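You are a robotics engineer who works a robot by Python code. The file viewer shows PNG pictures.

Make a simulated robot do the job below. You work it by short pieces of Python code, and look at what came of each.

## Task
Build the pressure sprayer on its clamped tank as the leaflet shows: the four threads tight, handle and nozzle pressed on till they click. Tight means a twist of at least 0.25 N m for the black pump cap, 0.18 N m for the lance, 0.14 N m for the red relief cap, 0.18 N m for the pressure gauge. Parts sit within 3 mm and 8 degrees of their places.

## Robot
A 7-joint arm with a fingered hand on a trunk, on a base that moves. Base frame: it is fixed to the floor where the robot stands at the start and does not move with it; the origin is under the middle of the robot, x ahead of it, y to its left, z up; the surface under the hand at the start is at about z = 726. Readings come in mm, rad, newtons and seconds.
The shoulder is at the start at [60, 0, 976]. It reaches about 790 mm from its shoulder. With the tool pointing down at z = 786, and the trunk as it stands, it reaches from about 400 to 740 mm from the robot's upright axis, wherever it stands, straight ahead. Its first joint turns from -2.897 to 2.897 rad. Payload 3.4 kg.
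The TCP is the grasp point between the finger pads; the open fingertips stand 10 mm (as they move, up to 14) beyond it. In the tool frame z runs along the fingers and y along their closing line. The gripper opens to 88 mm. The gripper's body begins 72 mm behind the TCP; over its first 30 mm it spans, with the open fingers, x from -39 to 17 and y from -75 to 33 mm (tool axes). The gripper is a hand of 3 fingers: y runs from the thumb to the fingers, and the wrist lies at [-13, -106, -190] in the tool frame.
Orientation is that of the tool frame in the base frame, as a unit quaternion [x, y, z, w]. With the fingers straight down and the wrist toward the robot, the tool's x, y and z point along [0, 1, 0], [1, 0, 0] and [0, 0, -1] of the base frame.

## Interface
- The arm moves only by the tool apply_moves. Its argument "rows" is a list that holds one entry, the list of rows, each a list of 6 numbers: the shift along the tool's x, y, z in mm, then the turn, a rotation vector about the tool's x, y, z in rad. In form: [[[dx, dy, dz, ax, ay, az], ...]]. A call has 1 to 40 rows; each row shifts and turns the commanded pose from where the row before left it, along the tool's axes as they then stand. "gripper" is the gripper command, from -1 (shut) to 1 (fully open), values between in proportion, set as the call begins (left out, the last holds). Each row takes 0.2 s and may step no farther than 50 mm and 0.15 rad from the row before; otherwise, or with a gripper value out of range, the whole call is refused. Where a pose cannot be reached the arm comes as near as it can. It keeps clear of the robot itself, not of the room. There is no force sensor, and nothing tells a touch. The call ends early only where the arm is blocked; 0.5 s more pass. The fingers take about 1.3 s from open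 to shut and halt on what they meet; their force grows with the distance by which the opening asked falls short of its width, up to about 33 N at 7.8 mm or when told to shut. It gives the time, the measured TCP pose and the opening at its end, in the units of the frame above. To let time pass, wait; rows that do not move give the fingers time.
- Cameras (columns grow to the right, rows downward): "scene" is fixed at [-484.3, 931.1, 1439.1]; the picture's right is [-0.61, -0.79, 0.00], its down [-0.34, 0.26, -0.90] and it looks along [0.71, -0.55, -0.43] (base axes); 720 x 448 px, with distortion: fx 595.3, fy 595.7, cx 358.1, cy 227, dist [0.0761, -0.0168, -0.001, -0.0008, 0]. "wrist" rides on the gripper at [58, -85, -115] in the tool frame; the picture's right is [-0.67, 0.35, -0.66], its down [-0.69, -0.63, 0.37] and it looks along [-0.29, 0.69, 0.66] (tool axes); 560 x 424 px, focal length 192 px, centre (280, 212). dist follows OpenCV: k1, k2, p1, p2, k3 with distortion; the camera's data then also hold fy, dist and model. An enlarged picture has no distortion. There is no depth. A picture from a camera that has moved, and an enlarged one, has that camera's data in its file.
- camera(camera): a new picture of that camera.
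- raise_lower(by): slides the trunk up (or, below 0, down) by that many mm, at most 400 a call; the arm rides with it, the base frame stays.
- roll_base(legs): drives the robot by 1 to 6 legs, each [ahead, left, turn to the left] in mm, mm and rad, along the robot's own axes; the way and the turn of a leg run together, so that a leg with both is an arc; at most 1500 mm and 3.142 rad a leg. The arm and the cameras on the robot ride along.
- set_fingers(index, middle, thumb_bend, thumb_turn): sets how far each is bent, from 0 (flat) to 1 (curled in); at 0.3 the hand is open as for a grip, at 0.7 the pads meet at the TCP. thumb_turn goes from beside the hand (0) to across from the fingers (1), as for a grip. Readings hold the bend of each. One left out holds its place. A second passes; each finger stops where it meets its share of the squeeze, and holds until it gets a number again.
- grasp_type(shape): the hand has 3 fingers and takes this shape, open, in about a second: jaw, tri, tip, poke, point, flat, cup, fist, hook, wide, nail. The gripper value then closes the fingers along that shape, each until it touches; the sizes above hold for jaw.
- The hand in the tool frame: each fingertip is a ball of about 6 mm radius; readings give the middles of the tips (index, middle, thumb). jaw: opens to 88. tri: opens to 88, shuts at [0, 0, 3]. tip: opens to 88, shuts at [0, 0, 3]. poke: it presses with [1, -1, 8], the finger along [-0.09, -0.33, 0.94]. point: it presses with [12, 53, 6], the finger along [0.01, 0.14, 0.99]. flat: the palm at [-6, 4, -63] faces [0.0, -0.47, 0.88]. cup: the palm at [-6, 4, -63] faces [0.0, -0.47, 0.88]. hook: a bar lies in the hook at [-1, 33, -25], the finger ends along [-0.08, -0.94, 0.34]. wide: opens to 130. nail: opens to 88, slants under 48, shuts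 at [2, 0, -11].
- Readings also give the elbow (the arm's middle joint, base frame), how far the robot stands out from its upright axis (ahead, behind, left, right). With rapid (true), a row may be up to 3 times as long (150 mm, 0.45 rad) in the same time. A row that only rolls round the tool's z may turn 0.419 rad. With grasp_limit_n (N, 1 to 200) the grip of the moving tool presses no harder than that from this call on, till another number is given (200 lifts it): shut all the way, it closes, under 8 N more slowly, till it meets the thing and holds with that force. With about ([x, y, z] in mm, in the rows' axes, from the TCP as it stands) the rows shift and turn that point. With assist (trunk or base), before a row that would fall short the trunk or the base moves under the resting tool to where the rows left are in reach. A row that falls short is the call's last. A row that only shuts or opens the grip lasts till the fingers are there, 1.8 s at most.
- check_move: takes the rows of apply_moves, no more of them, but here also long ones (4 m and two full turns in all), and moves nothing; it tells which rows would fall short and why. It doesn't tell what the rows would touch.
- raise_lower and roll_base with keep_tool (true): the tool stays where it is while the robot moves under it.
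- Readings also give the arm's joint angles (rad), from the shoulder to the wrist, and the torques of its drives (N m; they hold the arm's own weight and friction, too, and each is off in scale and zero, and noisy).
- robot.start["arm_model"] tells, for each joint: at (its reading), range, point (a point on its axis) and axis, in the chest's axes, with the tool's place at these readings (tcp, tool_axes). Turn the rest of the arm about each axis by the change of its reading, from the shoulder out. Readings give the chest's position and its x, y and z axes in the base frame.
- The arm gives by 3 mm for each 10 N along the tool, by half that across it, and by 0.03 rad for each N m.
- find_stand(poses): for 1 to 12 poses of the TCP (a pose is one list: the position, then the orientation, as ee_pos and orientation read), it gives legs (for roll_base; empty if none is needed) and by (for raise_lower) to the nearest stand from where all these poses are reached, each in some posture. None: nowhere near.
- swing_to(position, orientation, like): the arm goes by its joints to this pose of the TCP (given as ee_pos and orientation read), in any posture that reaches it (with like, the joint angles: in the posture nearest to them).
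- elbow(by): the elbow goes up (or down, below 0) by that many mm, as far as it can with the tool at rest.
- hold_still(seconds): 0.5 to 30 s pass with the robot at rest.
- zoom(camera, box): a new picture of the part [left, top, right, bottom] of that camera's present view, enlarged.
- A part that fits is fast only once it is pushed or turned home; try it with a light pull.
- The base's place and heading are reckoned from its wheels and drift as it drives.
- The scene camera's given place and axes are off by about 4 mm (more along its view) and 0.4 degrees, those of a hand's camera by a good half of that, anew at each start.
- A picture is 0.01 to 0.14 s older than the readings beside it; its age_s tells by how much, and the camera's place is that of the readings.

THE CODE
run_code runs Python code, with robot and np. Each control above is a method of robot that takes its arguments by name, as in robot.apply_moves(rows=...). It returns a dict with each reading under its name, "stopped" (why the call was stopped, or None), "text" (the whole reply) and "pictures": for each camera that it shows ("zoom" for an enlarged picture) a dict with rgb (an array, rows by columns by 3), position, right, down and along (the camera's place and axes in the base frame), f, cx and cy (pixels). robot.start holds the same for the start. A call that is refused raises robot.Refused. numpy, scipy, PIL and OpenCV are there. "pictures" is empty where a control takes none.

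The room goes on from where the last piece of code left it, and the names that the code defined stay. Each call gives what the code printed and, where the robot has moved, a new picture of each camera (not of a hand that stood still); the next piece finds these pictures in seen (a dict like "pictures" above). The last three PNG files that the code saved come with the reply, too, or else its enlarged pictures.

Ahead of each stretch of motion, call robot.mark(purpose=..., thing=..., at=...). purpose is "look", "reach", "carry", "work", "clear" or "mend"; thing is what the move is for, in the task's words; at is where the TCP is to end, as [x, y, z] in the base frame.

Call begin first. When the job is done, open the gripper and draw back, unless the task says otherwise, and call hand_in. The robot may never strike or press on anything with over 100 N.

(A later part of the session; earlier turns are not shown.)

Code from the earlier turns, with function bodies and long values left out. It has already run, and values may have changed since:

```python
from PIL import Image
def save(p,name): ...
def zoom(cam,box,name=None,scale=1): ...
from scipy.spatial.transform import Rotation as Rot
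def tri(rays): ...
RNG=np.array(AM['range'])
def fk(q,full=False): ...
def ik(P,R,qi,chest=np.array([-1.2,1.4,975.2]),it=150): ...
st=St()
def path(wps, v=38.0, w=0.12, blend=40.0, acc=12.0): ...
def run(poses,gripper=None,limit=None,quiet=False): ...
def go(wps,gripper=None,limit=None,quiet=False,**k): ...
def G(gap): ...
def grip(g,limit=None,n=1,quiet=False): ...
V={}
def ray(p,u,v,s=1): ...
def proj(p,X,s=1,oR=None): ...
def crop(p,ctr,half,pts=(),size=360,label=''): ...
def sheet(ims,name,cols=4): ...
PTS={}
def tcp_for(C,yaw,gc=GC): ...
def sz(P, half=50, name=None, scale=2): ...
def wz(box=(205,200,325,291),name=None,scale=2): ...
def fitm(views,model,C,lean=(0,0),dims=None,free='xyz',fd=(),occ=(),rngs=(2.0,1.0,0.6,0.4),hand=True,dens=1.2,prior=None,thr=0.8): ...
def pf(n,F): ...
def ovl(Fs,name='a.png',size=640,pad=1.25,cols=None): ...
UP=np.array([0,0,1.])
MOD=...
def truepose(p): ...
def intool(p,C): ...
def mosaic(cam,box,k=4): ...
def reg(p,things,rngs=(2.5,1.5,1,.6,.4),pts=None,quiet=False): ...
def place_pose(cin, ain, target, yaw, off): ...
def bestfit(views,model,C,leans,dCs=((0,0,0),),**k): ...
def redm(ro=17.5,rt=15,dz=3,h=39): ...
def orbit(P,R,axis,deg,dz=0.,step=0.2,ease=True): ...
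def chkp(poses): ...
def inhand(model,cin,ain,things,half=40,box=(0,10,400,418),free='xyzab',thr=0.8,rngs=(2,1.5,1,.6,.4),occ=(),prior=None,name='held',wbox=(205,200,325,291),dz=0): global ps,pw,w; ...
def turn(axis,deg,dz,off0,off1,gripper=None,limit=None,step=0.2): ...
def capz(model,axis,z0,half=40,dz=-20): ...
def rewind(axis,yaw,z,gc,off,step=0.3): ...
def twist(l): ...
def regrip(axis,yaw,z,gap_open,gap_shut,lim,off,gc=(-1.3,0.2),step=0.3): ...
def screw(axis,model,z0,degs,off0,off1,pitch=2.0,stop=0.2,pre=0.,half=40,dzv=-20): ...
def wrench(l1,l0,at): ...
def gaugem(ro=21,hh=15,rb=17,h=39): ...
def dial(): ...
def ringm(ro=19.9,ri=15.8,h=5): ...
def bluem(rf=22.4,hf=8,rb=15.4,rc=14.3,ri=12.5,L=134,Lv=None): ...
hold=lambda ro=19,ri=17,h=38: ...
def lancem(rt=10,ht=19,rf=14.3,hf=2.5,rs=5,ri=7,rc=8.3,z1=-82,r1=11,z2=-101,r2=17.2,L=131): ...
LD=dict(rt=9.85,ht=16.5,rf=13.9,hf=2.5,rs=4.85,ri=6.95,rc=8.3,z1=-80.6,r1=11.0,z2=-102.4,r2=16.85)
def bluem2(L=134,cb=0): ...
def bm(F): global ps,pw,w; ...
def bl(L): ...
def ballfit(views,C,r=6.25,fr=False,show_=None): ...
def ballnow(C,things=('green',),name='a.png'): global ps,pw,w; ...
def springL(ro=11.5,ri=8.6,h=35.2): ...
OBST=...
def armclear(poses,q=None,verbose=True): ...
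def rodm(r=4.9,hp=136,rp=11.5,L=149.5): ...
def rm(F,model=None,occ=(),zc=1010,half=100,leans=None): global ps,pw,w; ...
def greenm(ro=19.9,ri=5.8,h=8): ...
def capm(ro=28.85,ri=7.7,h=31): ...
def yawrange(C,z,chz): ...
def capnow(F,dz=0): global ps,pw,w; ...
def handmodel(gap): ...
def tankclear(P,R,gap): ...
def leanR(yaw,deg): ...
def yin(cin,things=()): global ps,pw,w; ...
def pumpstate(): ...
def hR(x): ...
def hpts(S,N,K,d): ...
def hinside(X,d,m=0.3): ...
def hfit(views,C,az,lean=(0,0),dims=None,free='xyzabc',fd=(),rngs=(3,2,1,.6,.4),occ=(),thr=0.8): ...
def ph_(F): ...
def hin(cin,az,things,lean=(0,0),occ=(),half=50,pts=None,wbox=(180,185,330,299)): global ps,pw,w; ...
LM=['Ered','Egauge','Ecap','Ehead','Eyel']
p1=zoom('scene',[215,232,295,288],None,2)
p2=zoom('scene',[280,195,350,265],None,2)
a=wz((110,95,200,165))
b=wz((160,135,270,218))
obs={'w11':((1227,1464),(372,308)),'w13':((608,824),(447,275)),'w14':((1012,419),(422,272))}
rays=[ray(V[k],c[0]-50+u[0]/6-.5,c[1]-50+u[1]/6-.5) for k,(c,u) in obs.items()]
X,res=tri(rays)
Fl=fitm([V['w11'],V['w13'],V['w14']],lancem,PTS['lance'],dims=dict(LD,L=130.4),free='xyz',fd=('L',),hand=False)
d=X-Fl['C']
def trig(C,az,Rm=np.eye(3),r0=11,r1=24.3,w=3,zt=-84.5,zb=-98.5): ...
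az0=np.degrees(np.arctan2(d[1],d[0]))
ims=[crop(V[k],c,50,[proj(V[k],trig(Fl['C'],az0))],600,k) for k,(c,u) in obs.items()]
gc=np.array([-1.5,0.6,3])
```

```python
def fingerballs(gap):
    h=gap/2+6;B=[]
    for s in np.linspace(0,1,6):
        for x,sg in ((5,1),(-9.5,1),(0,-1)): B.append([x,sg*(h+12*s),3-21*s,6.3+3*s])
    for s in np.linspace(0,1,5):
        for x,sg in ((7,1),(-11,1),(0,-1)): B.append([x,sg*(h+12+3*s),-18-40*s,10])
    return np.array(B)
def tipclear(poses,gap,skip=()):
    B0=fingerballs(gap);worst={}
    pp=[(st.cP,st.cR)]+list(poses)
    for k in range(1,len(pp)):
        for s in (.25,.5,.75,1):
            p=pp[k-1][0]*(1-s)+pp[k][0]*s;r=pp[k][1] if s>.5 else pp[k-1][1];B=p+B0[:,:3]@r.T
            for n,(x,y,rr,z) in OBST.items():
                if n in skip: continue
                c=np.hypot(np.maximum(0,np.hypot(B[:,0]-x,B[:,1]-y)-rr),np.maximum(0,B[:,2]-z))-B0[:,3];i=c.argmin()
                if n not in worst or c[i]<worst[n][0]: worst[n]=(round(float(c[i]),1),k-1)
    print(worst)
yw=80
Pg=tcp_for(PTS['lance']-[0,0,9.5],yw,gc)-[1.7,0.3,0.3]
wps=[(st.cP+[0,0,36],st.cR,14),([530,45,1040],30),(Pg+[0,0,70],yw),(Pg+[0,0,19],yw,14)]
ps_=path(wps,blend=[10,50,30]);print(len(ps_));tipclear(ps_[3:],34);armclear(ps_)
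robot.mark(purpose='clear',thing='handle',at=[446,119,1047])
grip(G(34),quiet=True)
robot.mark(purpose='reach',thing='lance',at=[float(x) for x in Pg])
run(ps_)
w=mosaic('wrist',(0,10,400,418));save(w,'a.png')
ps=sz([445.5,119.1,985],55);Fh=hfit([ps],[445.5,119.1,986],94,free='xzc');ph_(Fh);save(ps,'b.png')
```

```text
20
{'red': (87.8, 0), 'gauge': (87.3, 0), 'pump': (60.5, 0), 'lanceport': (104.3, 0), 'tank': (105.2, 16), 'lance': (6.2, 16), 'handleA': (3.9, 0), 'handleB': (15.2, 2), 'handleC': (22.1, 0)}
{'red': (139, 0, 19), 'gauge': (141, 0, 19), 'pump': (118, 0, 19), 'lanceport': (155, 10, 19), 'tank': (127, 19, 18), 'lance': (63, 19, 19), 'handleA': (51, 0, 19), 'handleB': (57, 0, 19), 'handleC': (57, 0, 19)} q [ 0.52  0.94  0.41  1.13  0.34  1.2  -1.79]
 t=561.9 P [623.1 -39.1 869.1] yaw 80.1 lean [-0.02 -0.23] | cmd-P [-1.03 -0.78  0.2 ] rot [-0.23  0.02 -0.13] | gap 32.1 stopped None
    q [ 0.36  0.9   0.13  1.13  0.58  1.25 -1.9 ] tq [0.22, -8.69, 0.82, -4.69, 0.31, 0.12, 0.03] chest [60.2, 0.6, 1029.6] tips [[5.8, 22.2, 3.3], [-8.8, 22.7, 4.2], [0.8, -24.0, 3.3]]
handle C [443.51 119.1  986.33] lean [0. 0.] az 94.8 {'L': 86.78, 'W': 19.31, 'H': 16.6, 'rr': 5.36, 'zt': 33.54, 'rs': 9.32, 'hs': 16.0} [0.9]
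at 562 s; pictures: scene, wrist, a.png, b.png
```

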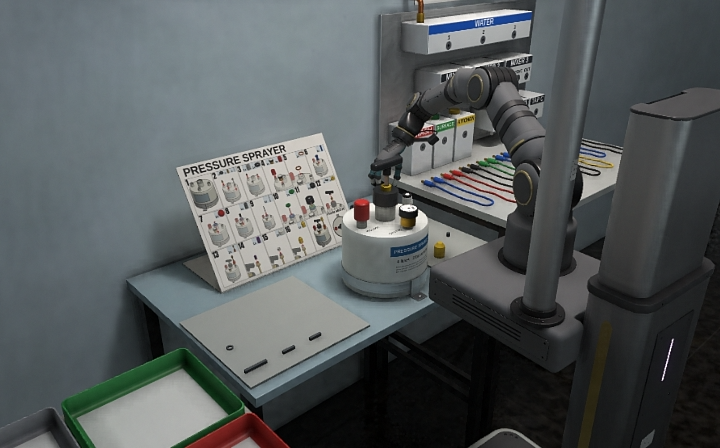

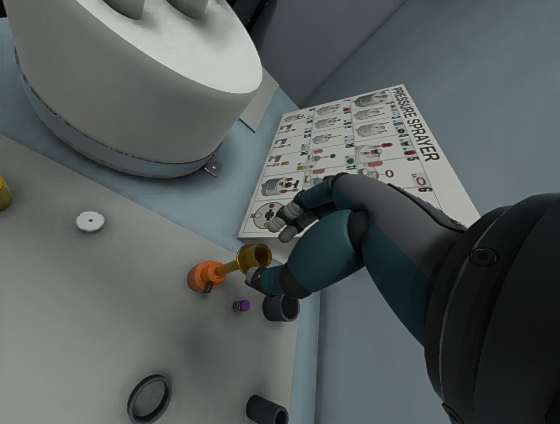

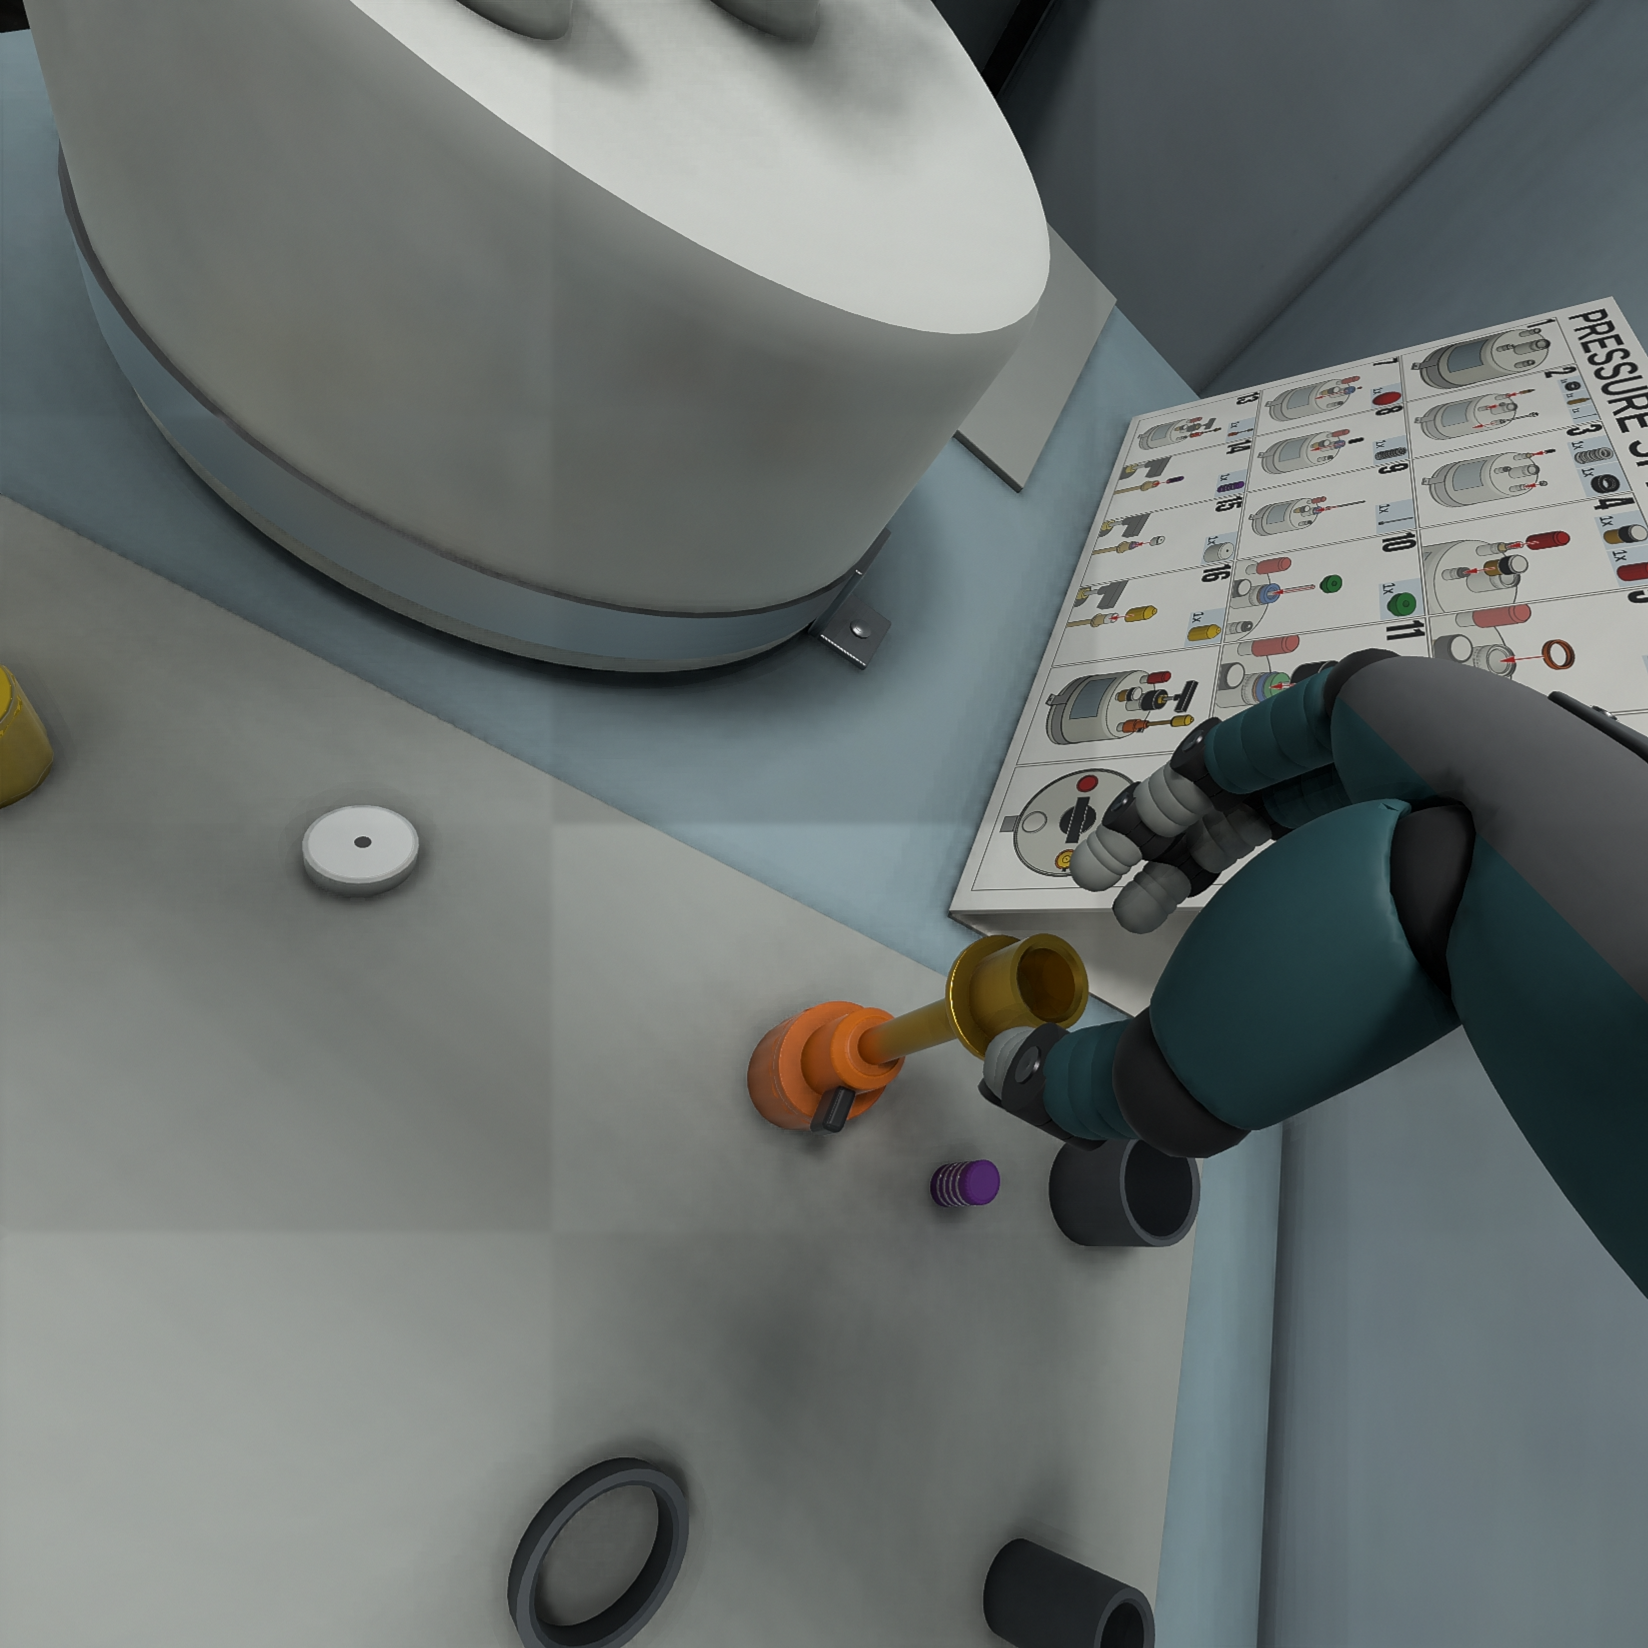

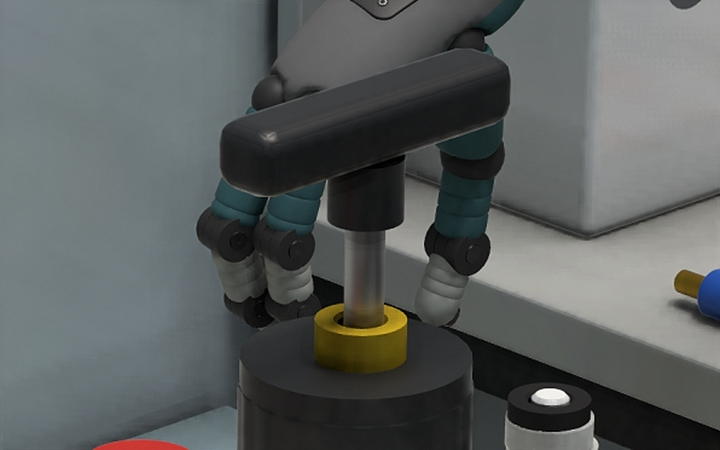

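```python
reg(w,['lance'],pts={'white':(362,842),'purple':(982,1182),'leafb':(949,912)});V['w15']=w
print({k:(PTS[k],proj(w,PTS[k])) for k in ['white','purple','leafb','nozzle']})
Fl=fitm([w],MOD['lance'],PTS['lance'],free='xy');pf('lance',Fl);print(intool(w,Fl['C']),truepose(w)[0]-st.cP)
def purm(r=6,h=22,c=0.8): return [(0,r-c,-c,0,'t'),(0,r,-h,-c,'sb')]
def whim(r=10,h=12,c=0.8): return [(0,r-c,-c,0,'t'),(0,r,-h,-c,'tsb')]
vs=[V[k] for k in ['w11','w12','w13','w15']]
FP=fitm(vs,purm,PTS['purple'],dims=dict(r=6,h=22,c=0.8),free='xyz',fd=('r','h'),hand=False);pf('purple',FP)
vs=[V[k] for k in ['w13','w14','w15']]
FW=fitm(vs,whim,PTS['white'],dims=dict(r=10,h=12,c=0.8),free='xyz',fd=('r','h'),hand=False);pf('white',FW)
ovl([FP],'a.png',480);ovl([FW],'b.png',560);ovl([Fl],'c.png')
```

```text
reg ['lance 0.55'] res 308.4 true-ee [-1.53  0.86  0.77] true-cmd [-0.5   1.64  0.57] [-0.1  -0.65  0.02]
{'white': (array([501.55, -40.4 , 739.05]), array([361.92, 843.77])), 'purple': (array([686.76, -52.44, 749.3 ]), array([ 978.46, 1181.49])), 'leafb': (array([840.18,  47.57, 723.5 ]), array([1257.42, 1088.31])), 'nozzle': (array([438.09, -58.21, 765.13]), array([-147.68,  666.77]))}
lance C [625.62 -39.6  857.1 ] lean [0. 0.] {} inl [0.52]
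[-4.08 -0.65 12.82] [-0.5   1.64  0.57]
purple C [687.05 -51.84 750.29] lean [0. 0.] {'r': 6.34, 'h': 23.03, 'c': 0.8} inl [0.49, 0.4, 0.54, 0.27]
white C [501.58 -40.4  738.84] lean [0. 0.] {'r': 9.89, 'h': 12.08, 'c': 0.8} inl [0.0, 0.86, 0.38]
at 562 s; pictures: a.png, b.png, c.png
```

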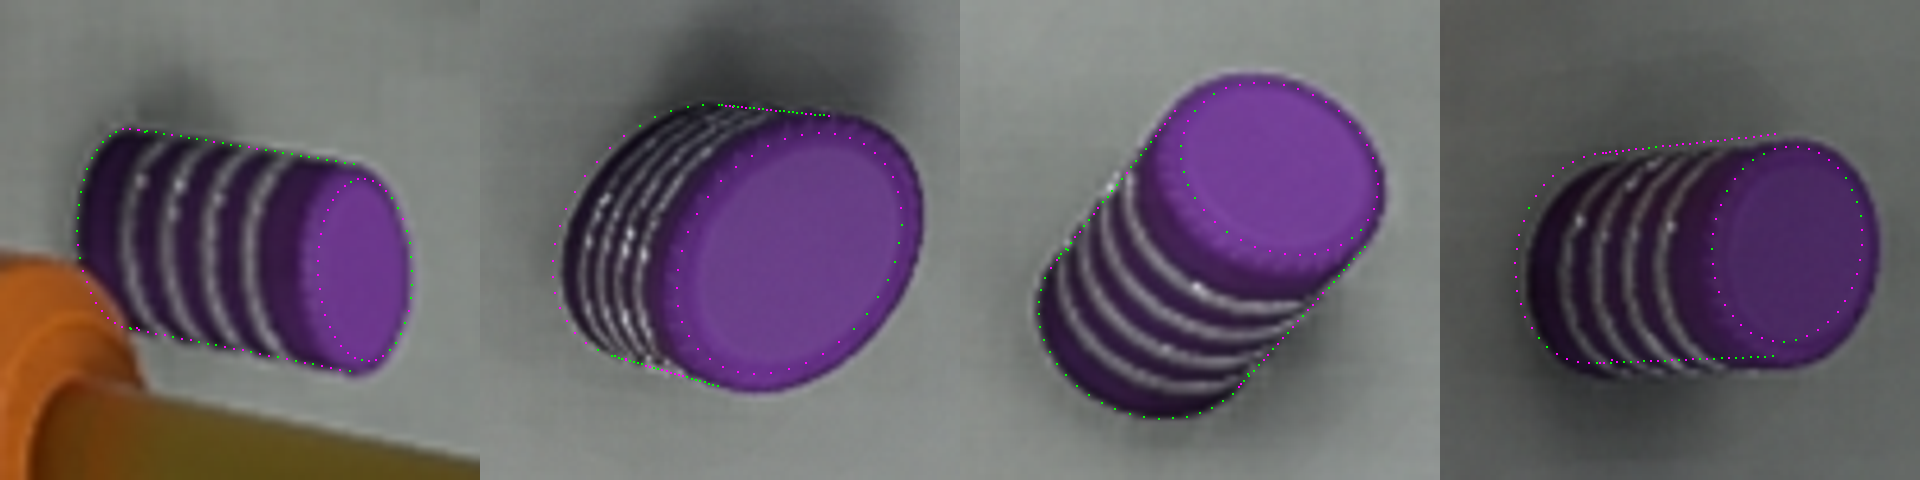

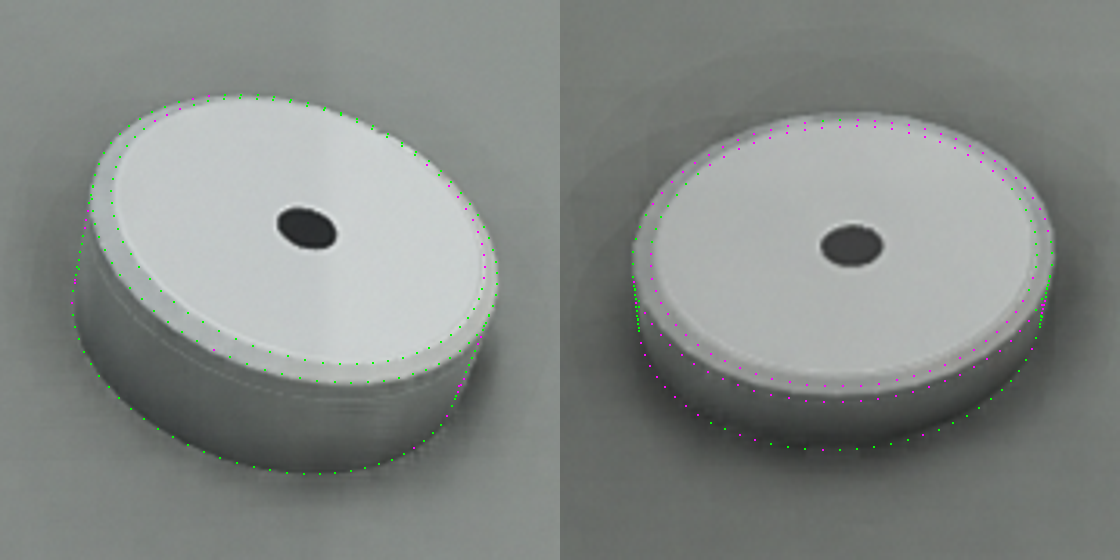

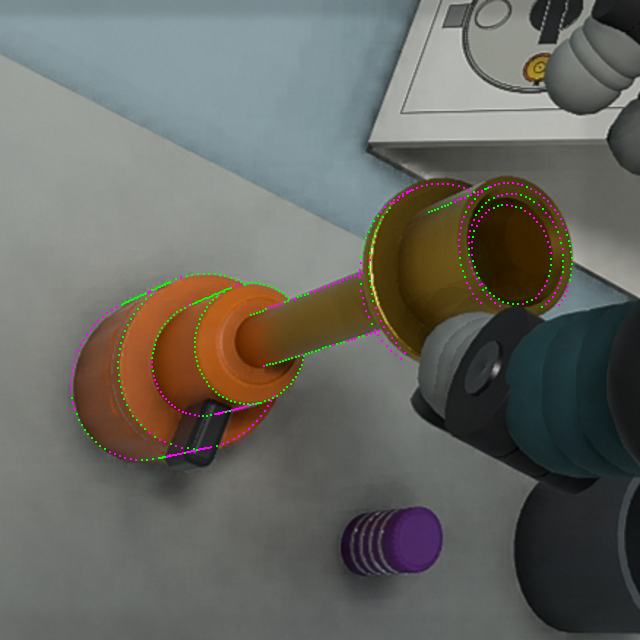

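```python
print(PTS['leafbr'],proj(w,PTS['leafbr']))
MOD['purple']=purm(6.3,23);PTS['purple']=np.array([687.0,-51.9,750.1]);MOD['white']=whim(9.9,12);PTS['white']=np.array([501.58,-40.4,738.9])
reg(w,['lance','purple','white'],pts={'leafbr':(949,912)})
Fl=fitm([w],MOD['lance'],PTS['lance'],free='xy');pf('lance',Fl);print(intool(w,Fl['C']),truepose(w)[0]-st.cP)
pw=wz((175,215,295,306));pw['dv']=w['dv']
Fl2=fitm([pw],MOD['lance'],PTS['lance'],free='xyz');pf('lance',Fl2);print(intool(pw,Fl2['C']));ovl([Fl2],'a.png')
```

```text
[649.65  36.61 724.49] [947.61 912.22]
reg ['lance 0.53', 'purple 0.53', 'white 0.75'] res 2.7 true-ee [-0.42  1.65 -0.72] true-cmd [ 0.61  2.43 -0.92] [-0.34 -0.18  0.21]
lance C [625.47 -39.66 857.1 ] lean [0. 0.] {} inl [0.54]
[-3.08 -1.64 11.31] [ 0.61  2.43 -0.92]
lance C [625.26 -39.93 857.78] lean [0. 0.] {} inl [0.54]
[-2.91 -1.95 10.63]
at 562 s; pictures: a.png
```

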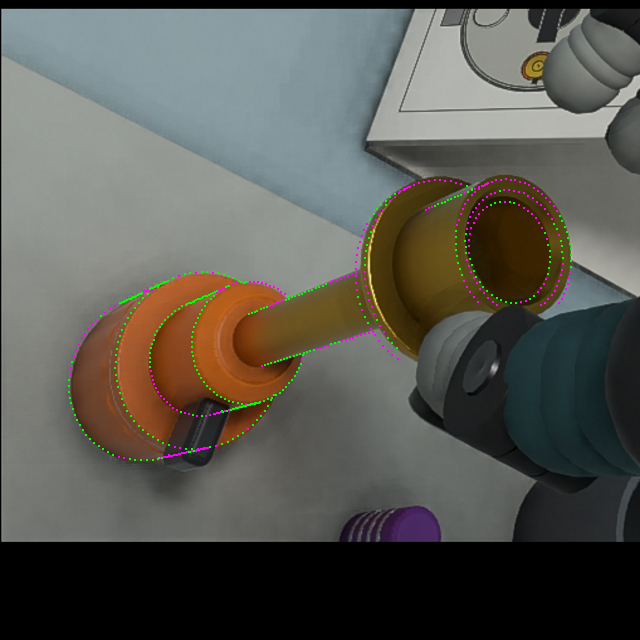

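```python
cin=np.array([-3.2,-1.5,11.4]);want=np.array([-1.5,0.3,-6.2])
P=st.cP+st.cR@(cin-want)
robot.mark(purpose='reach',thing='lance',at=[float(x) for x in P])
go([(P+[0,0,9],st.cR,7),(P,st.cR,4)],blend=3)
w=mosaic('wrist',(0,10,400,418));reg(w,['lance','purple','white'])
pw=wz((175,215,295,306));pw['dv']=w['dv']
Fl2=fitm([pw],MOD['lance'],PTS['lance'],free='xy');pf('lance',Fl2);print(intool(pw,Fl2['C']));ovl([Fl2],'a.png')
```

```text
t=563.2 P [626.  -41.1 852.3] yaw 80.1 lean [-0.02 -0.23] | cmd-P [-2.57 -0.85 -0.6 ] rot [-0.23  0.02 -0.13] | gap 32.1 stopped None
    q [ 0.36  0.94  0.13  1.11  0.58  1.23 -1.92] tq [0.01, -8.49, 0.87, -4.67, 0.27, 0.11, 0.02] chest [60.3, 0.5, 1029.6] tips [[5.8, 22.2, 3.3], [-8.8, 22.7, 4.2], [0.8, -24.0, 3.3]]
reg ['lance 0.49', 'purple 0.53', 'white 0.77'] res 1.4 true-ee [-1.64  1.99 -1.29] true-cmd [ 0.93  2.84 -0.69] [-0.29 -0.08  0.25]
lance C [625.35 -39.57 857.1 ] lean [0. 0.] {} inl [0.48]
[-1.07 -0.32 -6.09]
at 563 s; pictures: scene, wrist, a.png
```

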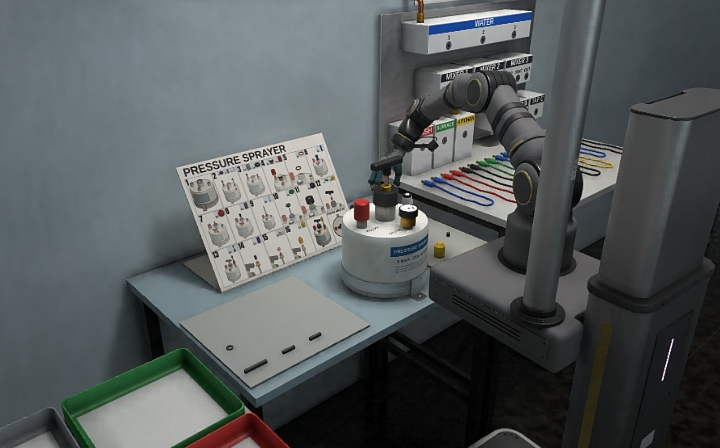

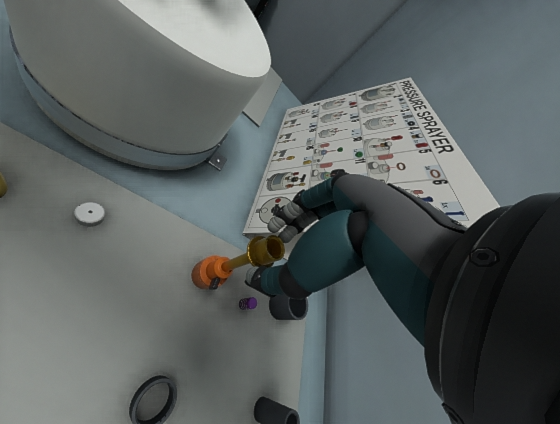

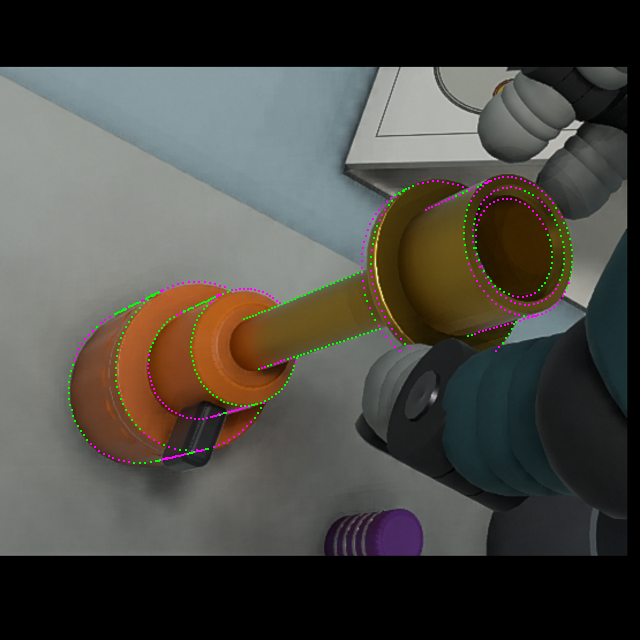

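```python
grip(G(12.5),limit=13)
robot.mark(purpose='carry',thing='lance',at=[450,47,1022])
go([(st.cP+[0,0,14],st.cR,7)])
w=mosaic('wrist',(0,10,400,418));reg(w,['purple','white'])
pw=wz((175,215,295,306));pw['dv']=w['dv'];P,R=truepose(pw)
Fl2=bestfit([pw],MOD['lance'],P+R@[-1.3,0,-6.8],[(0,0),(1.5,0),(-1.5,0),(0,1.5),(0,-1.5)],prior=[3,3,1,5,5]);pf('lance',Fl2);print(intool(pw,Fl2['C']),np.degrees((R.T@Fl2['R'][:,2])[:2]));ovl([Fl2],'a.png')
```

```text
t=564.9 P [625.9 -40.8 852. ] yaw 80.1 lean [-0.02 -0.23] | cmd-P [-2.47 -1.15 -0.3 ] rot [-0.23  0.02 -0.13] | gap 14.5 stopped None
    q [ 0.36  0.94  0.13  1.12  0.58  1.23 -1.92] tq [0.3, -8.77, 0.89, -5.11, 0.31, 0.24, 0.03] chest [60.3, 0.5, 1029.6] tips [[5.5, 11.3, 2.7], [-10.0, 12.0, 4.0], [0.2, -12.0, 2.3]]
 t=566.2 P [626.1 -39.8 865.8] yaw 80.1 lean [-0.02 -0.23] | cmd-P [-2.67 -2.15 -0.1 ] rot [-0.23  0.02 -0.13] | gap 14.3 stopped None
    q [ 0.36  0.92  0.13  1.1   0.57  1.25 -1.9 ] tq [0.22, -8.28, 0.78, -5.24, 0.32, 0.31, 0.06] chest [60.3, 0.5, 1029.6] tips [[5.5, 11.3, 2.7], [-9.6, 12.0, 2.7], [0.2, -12.0, 2.3]]
reg ['purple 0.50', 'white 0.77'] res 0.4 true-ee [-0.31 -0.27 -1.26] true-cmd [ 2.36  1.88 -1.16] [0.24 0.03 0.3 ]
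lance C [627.32 -40.32 870.93] lean [2.15 0.05] {} inl [0.73]
[-1.54  0.04 -6.39] [-2.04  0.64]
at 566 s; pictures: scene, wrist, a.png
```

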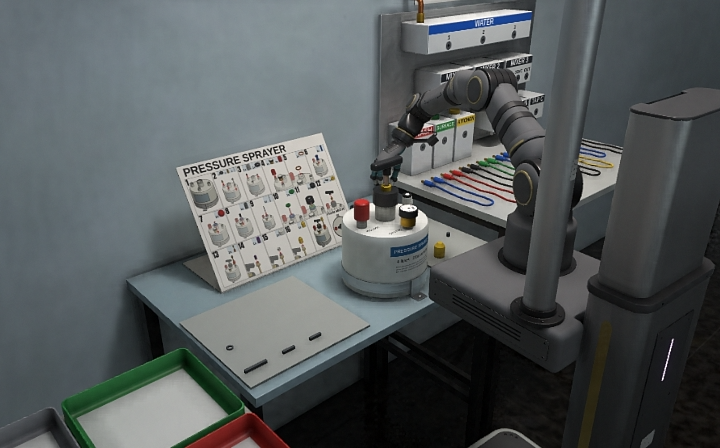

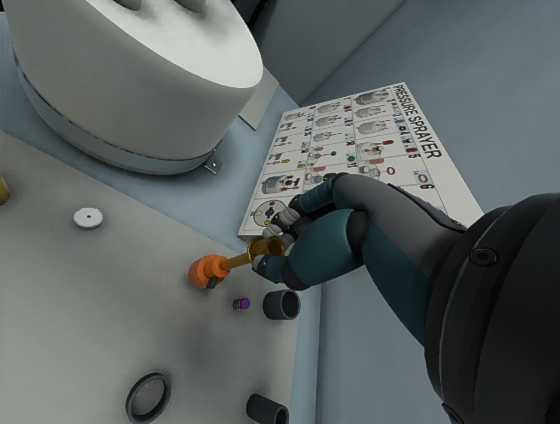

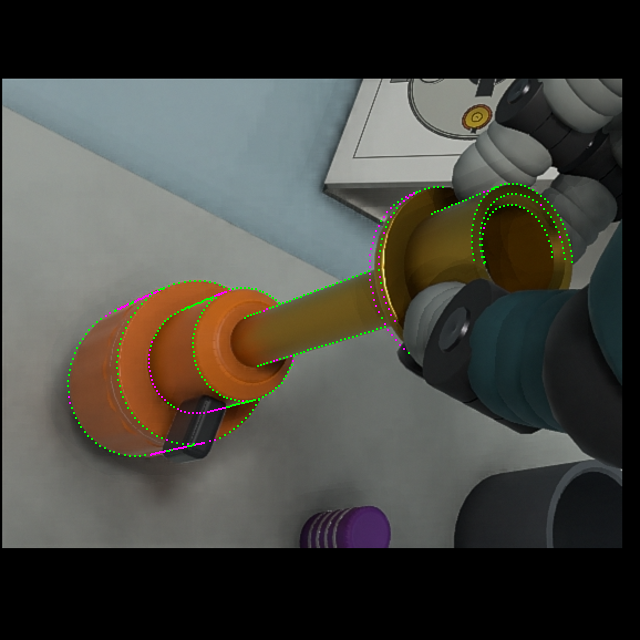

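```python
cinL=intool(pw,Fl2['C']);ainL=R.T@Fl2['R'][:,2]
print(MOD['Plance'],MOD['Ehead'],PTS['Plance'],PTS['Ehead'])
Ph,Rh=place_pose(cinL,ainL,[450.5,47.5,927+130],117,np.array([1.8,1.0,-0.6]))
wps=[(st.cP+[0,0,45],st.cR),([570,-15,1025],95),(Ph+[45,-22,24],112),(Ph+[0,0,22],Rh,20),(Ph,Rh,8)]
ps_=path(wps,v=30,blend=[30,50,25,10],acc=8);print(len(ps_),Ph);chkp(ps_);OBST.pop('lance');armclear(ps_);tipclear(ps_,15)
for p,r in ps_:
    b=p+r@(cinL-130*ainL);print(b,'%.0f'%np.hypot(b[0]-445.7,b[1]-119.1),'%.0f'%np.hypot(b[0]-450.4,b[1]-47.3))
```

```text
[(8.95, 12, -1.4, 0, 'tis'), (7.45, 12, -25, -1.4, 'ibs')] [(6.4, 10.65, -0.8, 0, 'ts'), (5.7, 10.65, -4.0, -0.8, 'isj'), (6.4, 10.65, -4.8, -4.0, 'b')] [450.41  47.18 905.88] [450.96  48.52 918.87]
17 [ 447.52   45.93 1051.16]
every row is in reach

{'red': (201, 16, 18), 'gauge': (191, 16, 18), 'pump': (161, 16, 18), 'lanceport': (163, 0, 18), 'tank': (130, 0, 18), 'handleA': (100, 16, 18), 'handleB': (90, 16, 18), 'handleC': (118, 16, 18)} q [ 1.22  0.48  1.4   1.66  0.17  1.56 -1.87]
{'red': (148.6, 16), 'gauge': (130.4, 16), 'pump': (96.2, 16), 'lanceport': (121.7, 16), 'tank': (111.6, 0), 'handleA': (48.1, 16), 'handleB': (25.3, 16), 'handleC': (75.0, 16)}
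[620.15 -42.8  748.14] 238 192
[620.15 -42.8  762.03] 238 192
[618.46 -41.95 783.39] 236 190
[609.64 -37.64 809.77] 227 180
[597.34 -31.6  836.24] 214 167
[584.97 -25.51 862.63] 201 153
[570.42 -18.32 886.66] 186 137
[552.7   -9.56 907.25] 167 117
[531.81   0.78 924.4 ] 146 94
[509.07  12.08 939.3 ] 124 68
[489.75  21.62 948.17] 107 47
[474.03  31.19 950.66] 92 29
[458.38  40.65 950.06] 79 10
[450.79  45.48 947.01] 74 2
[448.76  46.47 941.21] 73 2
[448.7   46.5  933.31] 73 2
[448.7  46.5 927.6] 73 2
at 566 s; pictures: scene, wrist
```

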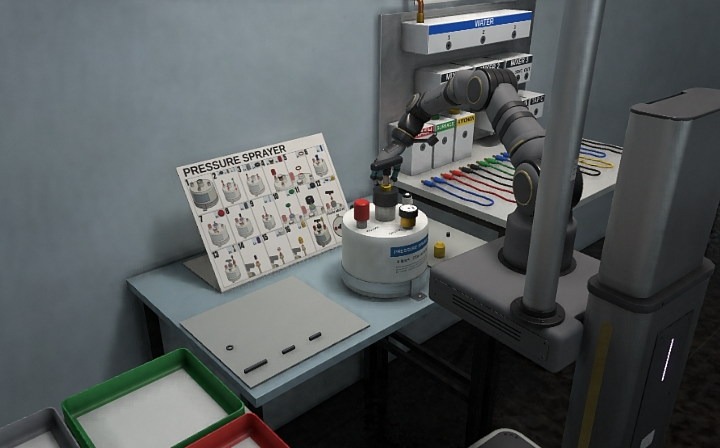

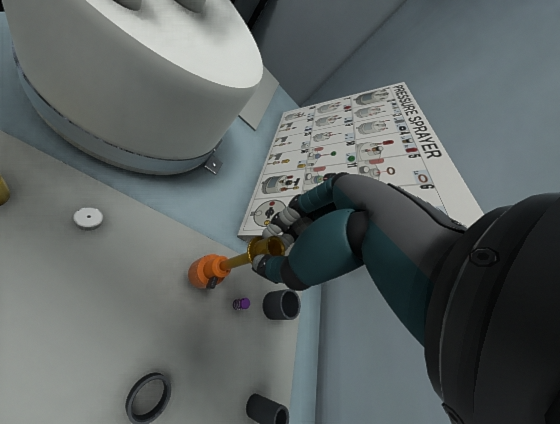

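```python
run(ps_)
def lin(cin,ain,things=LM,half=75,wbox=(175,205,305,303),dz=-75,occ=None):
    global w,pw,ps
    w=mosaic('wrist',(0,10,400,418));reg(w,things);P,R=truepose(w);C=P+R@np.asarray(cin,float);a=R@np.asarray(ain,float)
    pw=wz(wbox);pw['dv']=w['dv'];ps=sz(C+dz*UP,half)
    l=np.degrees(a[:2]);F=bestfit([pw,ps],MOD['lance'],C,[l+d for d in ((0,0),(1,0),(-1,0),(0,1),(0,-1))],rngs=(2,1.5,1,.6,.4))
    F['cin']=intool(pw,F['C']);F['ain']=R.T@F['R'][:,2];F['B']=F['C']-130*F['R'][:,2];pf('lance',F);print('   bottom',F['B'],'in tool',F['cin'],np.degrees(F['ain'][:2]));return F
F=lin(cinL,ainL);ovl([F],'a.png',760);save(w,'b.png')
```

```text
t=570.3 P [ 448.8   45.6 1051.9] yaw 117.2 lean [-1.46 -1.77] | cmd-P [-1.28  0.33 -0.74] rot [-0.27 -0.06 -0.19] | gap 14.7 stopped None
    q [ 0.38  0.18  0.29  1.64  0.52  1.68 -2.18] tq [0.16, -4.88, 0.22, -4.93, 0.29, 0.3, 0.0] chest [59.9, 0.8, 1029.6] tips [[6.0, 11.3, 3.4], [-9.6, 12.0, 2.7], [0.0, -14.0, 2.3]]
reg ['Ered 0.56', 'Egauge 0.68', 'Ecap 0.52', 'Ehead 0.23', 'Eyel 0.54'] res 5.4 true-ee [-0.08  0.68 -0.58] true-cmd [1.21 0.35 0.16] [0.06 0.06 0.09]
lance C [ 450.35   47.41 1057.27] lean [-0.83  0.19] {} inl [0.7, 0.53]
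   bottom [452.24  46.98 927.28] in tool [-2.17  0.34 -5.88] [-1.35  1.26]
at 570 s; pictures: scene, wrist, a.png, b.png
```

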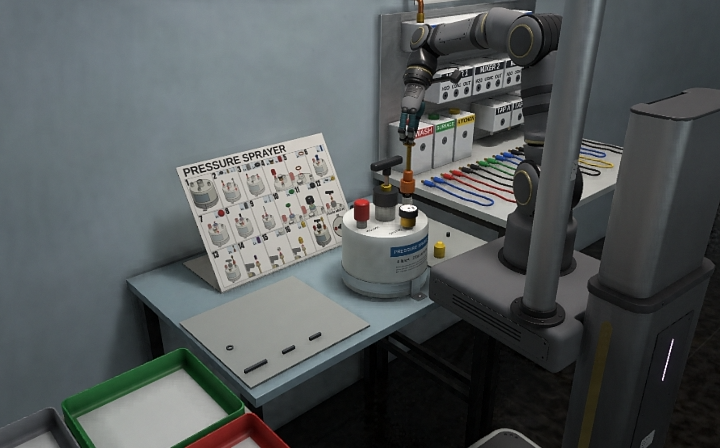

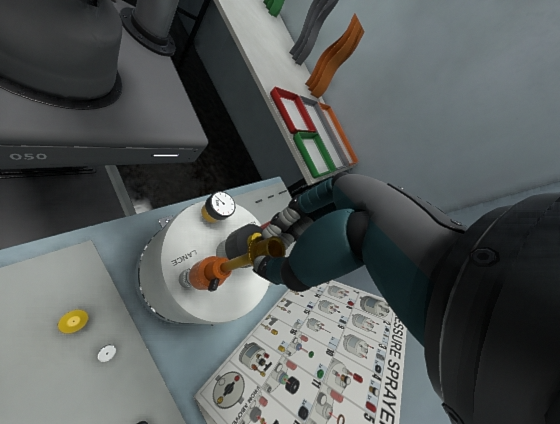

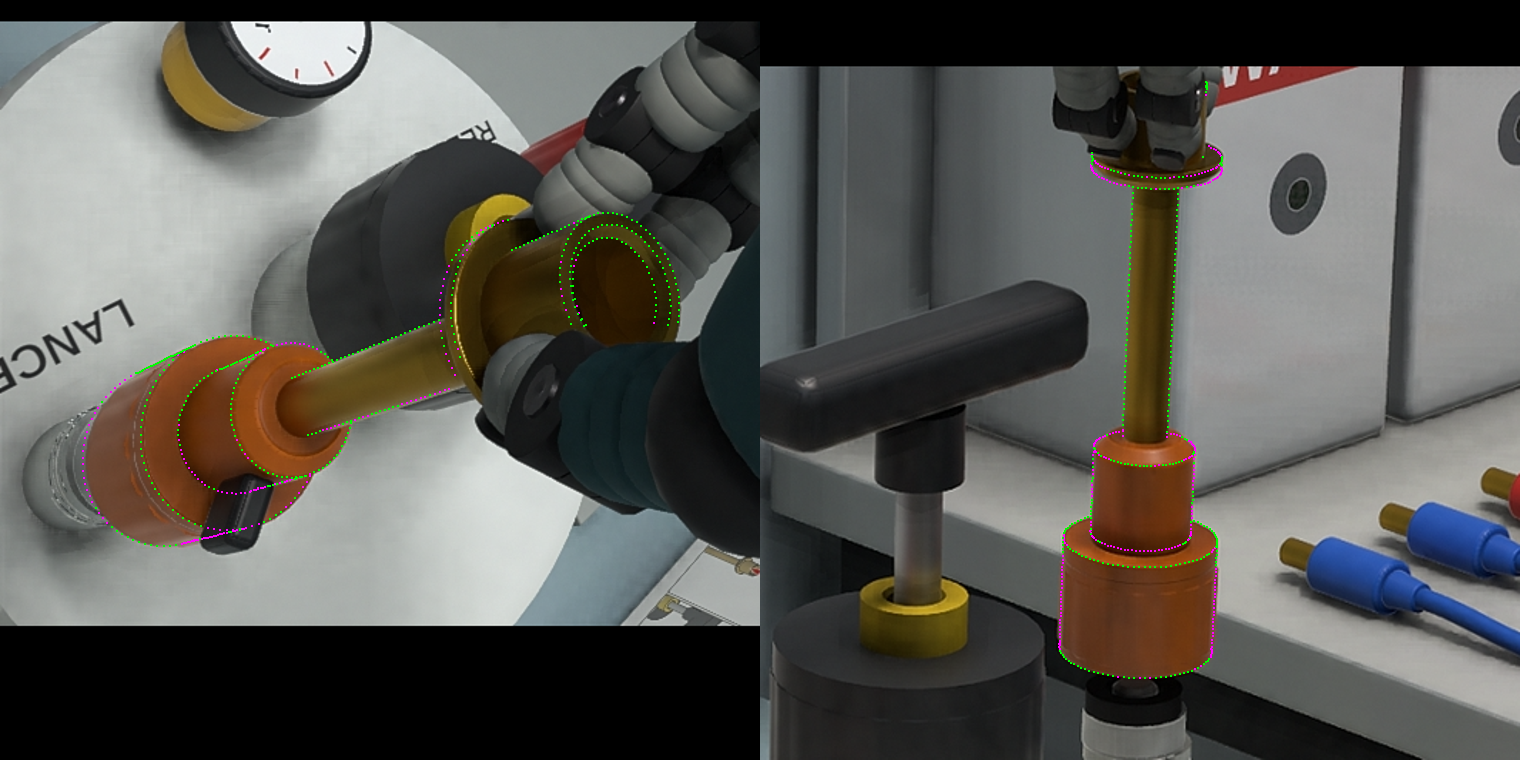

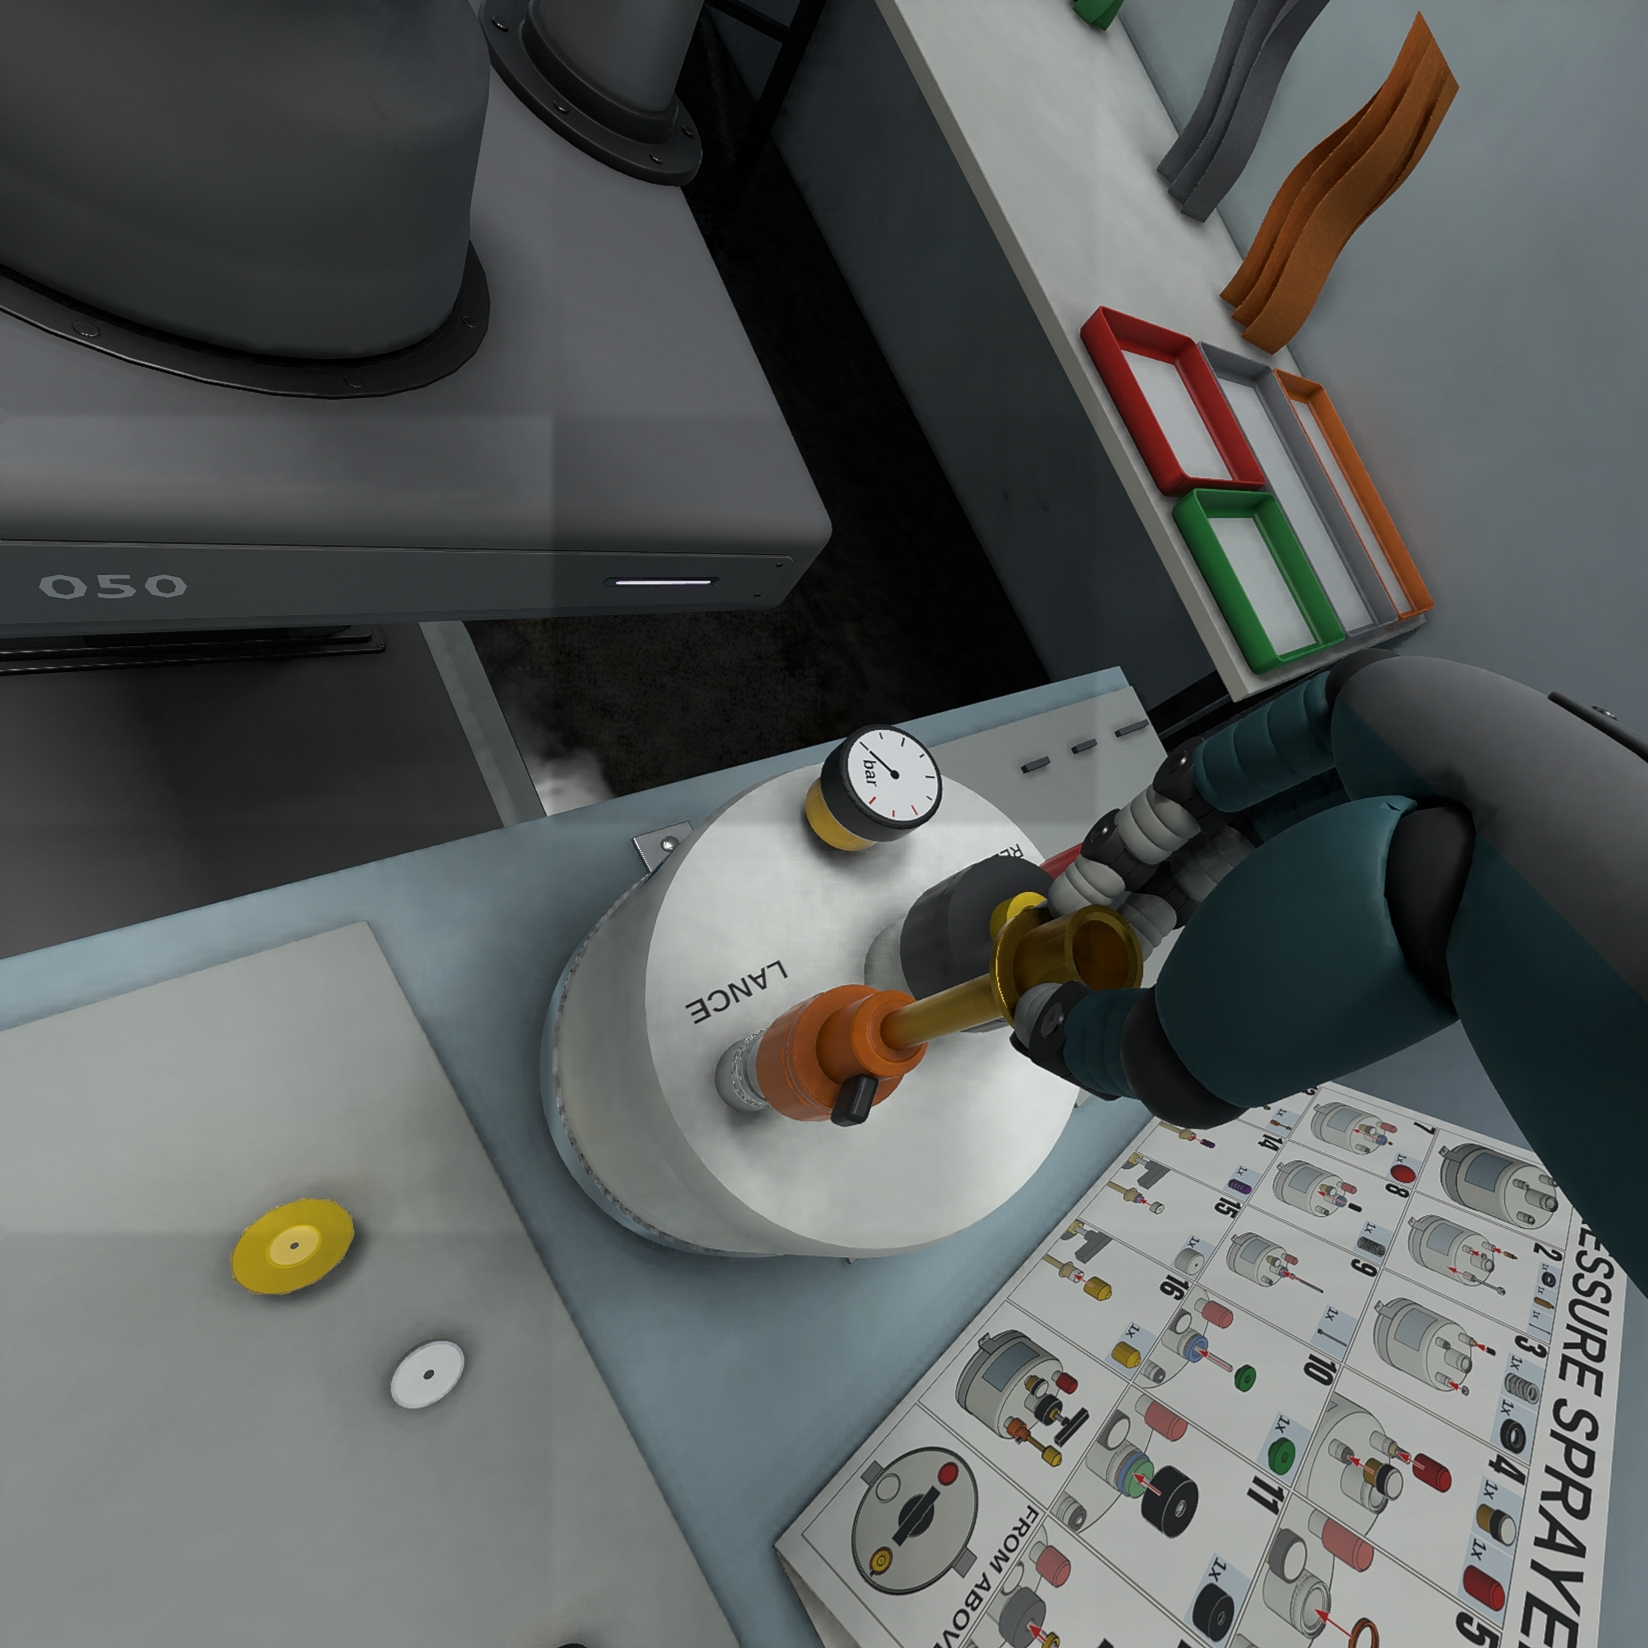

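```python
reg(w,['Egauge','white'],pts={'nozzle':(294.5,1245.5),'leafbr':(775,1548)});pw['dv']=w['dv']
p2=sz([450.5,47.3,925],30);pw2=wz((170,240,250,300));pw2['dv']=w['dv']
occ=[(MOD['lance'],F['C'],F['lean'])]
Fa=fitm([pw,pw2,ps,p2],MOD['lance'],F['C'],lean=F['lean'],free='xyzab');pf('l',Fa);print(Fa['C']-130*Fa['R'][:,2])
portm=[(0,11.9,-25,0,'sb')]
headm=[(0,11.9,-8.2,0,'ts')]
Fp=fitm([pw2,p2],portm,PTS['Plance'],free='xy',occ=occ+[(MOD['Egauge'],PTS['Egauge'])]);pf('port',Fp)
Fhd=fitm([p2],headm,[450.6,47.8,914.1],free='x',occ=occ);pf('head',Fhd)
Fs=fitm([p2],MOD['Ehead'],PTS['Ehead'],free='x',occ=occ);pf('seal',Fs)
dv=np.array([0.688,0.726,0]);  # across the scene view
for n,c in (('lance',Fa['C']-130*Fa['R'][:,2]),('port',Fp['C']),('head',Fhd['C']),('seal',Fs['C'])): print(n,(c-PTS['Plance'])@dv)
ovl([Fa,Fp,Fhd,Fs],'a.png',600,cols=2)
```

```text
reg ['Egauge 0.67', 'white 0.67'] res 3.2 true-ee [ 0.24  0.28 -0.18] true-cmd [ 1.53 -0.05  0.57] [0.14 0.12 0.24]
l C [ 450.64   47.33 1057.2 ] lean [-0.83  0.2 ] {} inl [0.68, 0.68, 0.48, 0.59]
[452.53  46.87 927.21]
port C [450.41  47.25 905.88] lean [0. 0.] {} inl [0.78, 0.59]
head C [451.69  47.8  914.1 ] lean [0. 0.] {} inl [0.54]
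seal C [450.86  48.52 918.87] lean [0. 0.] {} inl [0.67]
lance 1.2337466034311761
port 0.04956832491948333
head 1.3307256863062096
seal 1.2805125353216795
at 570 s; pictures: a.png
```

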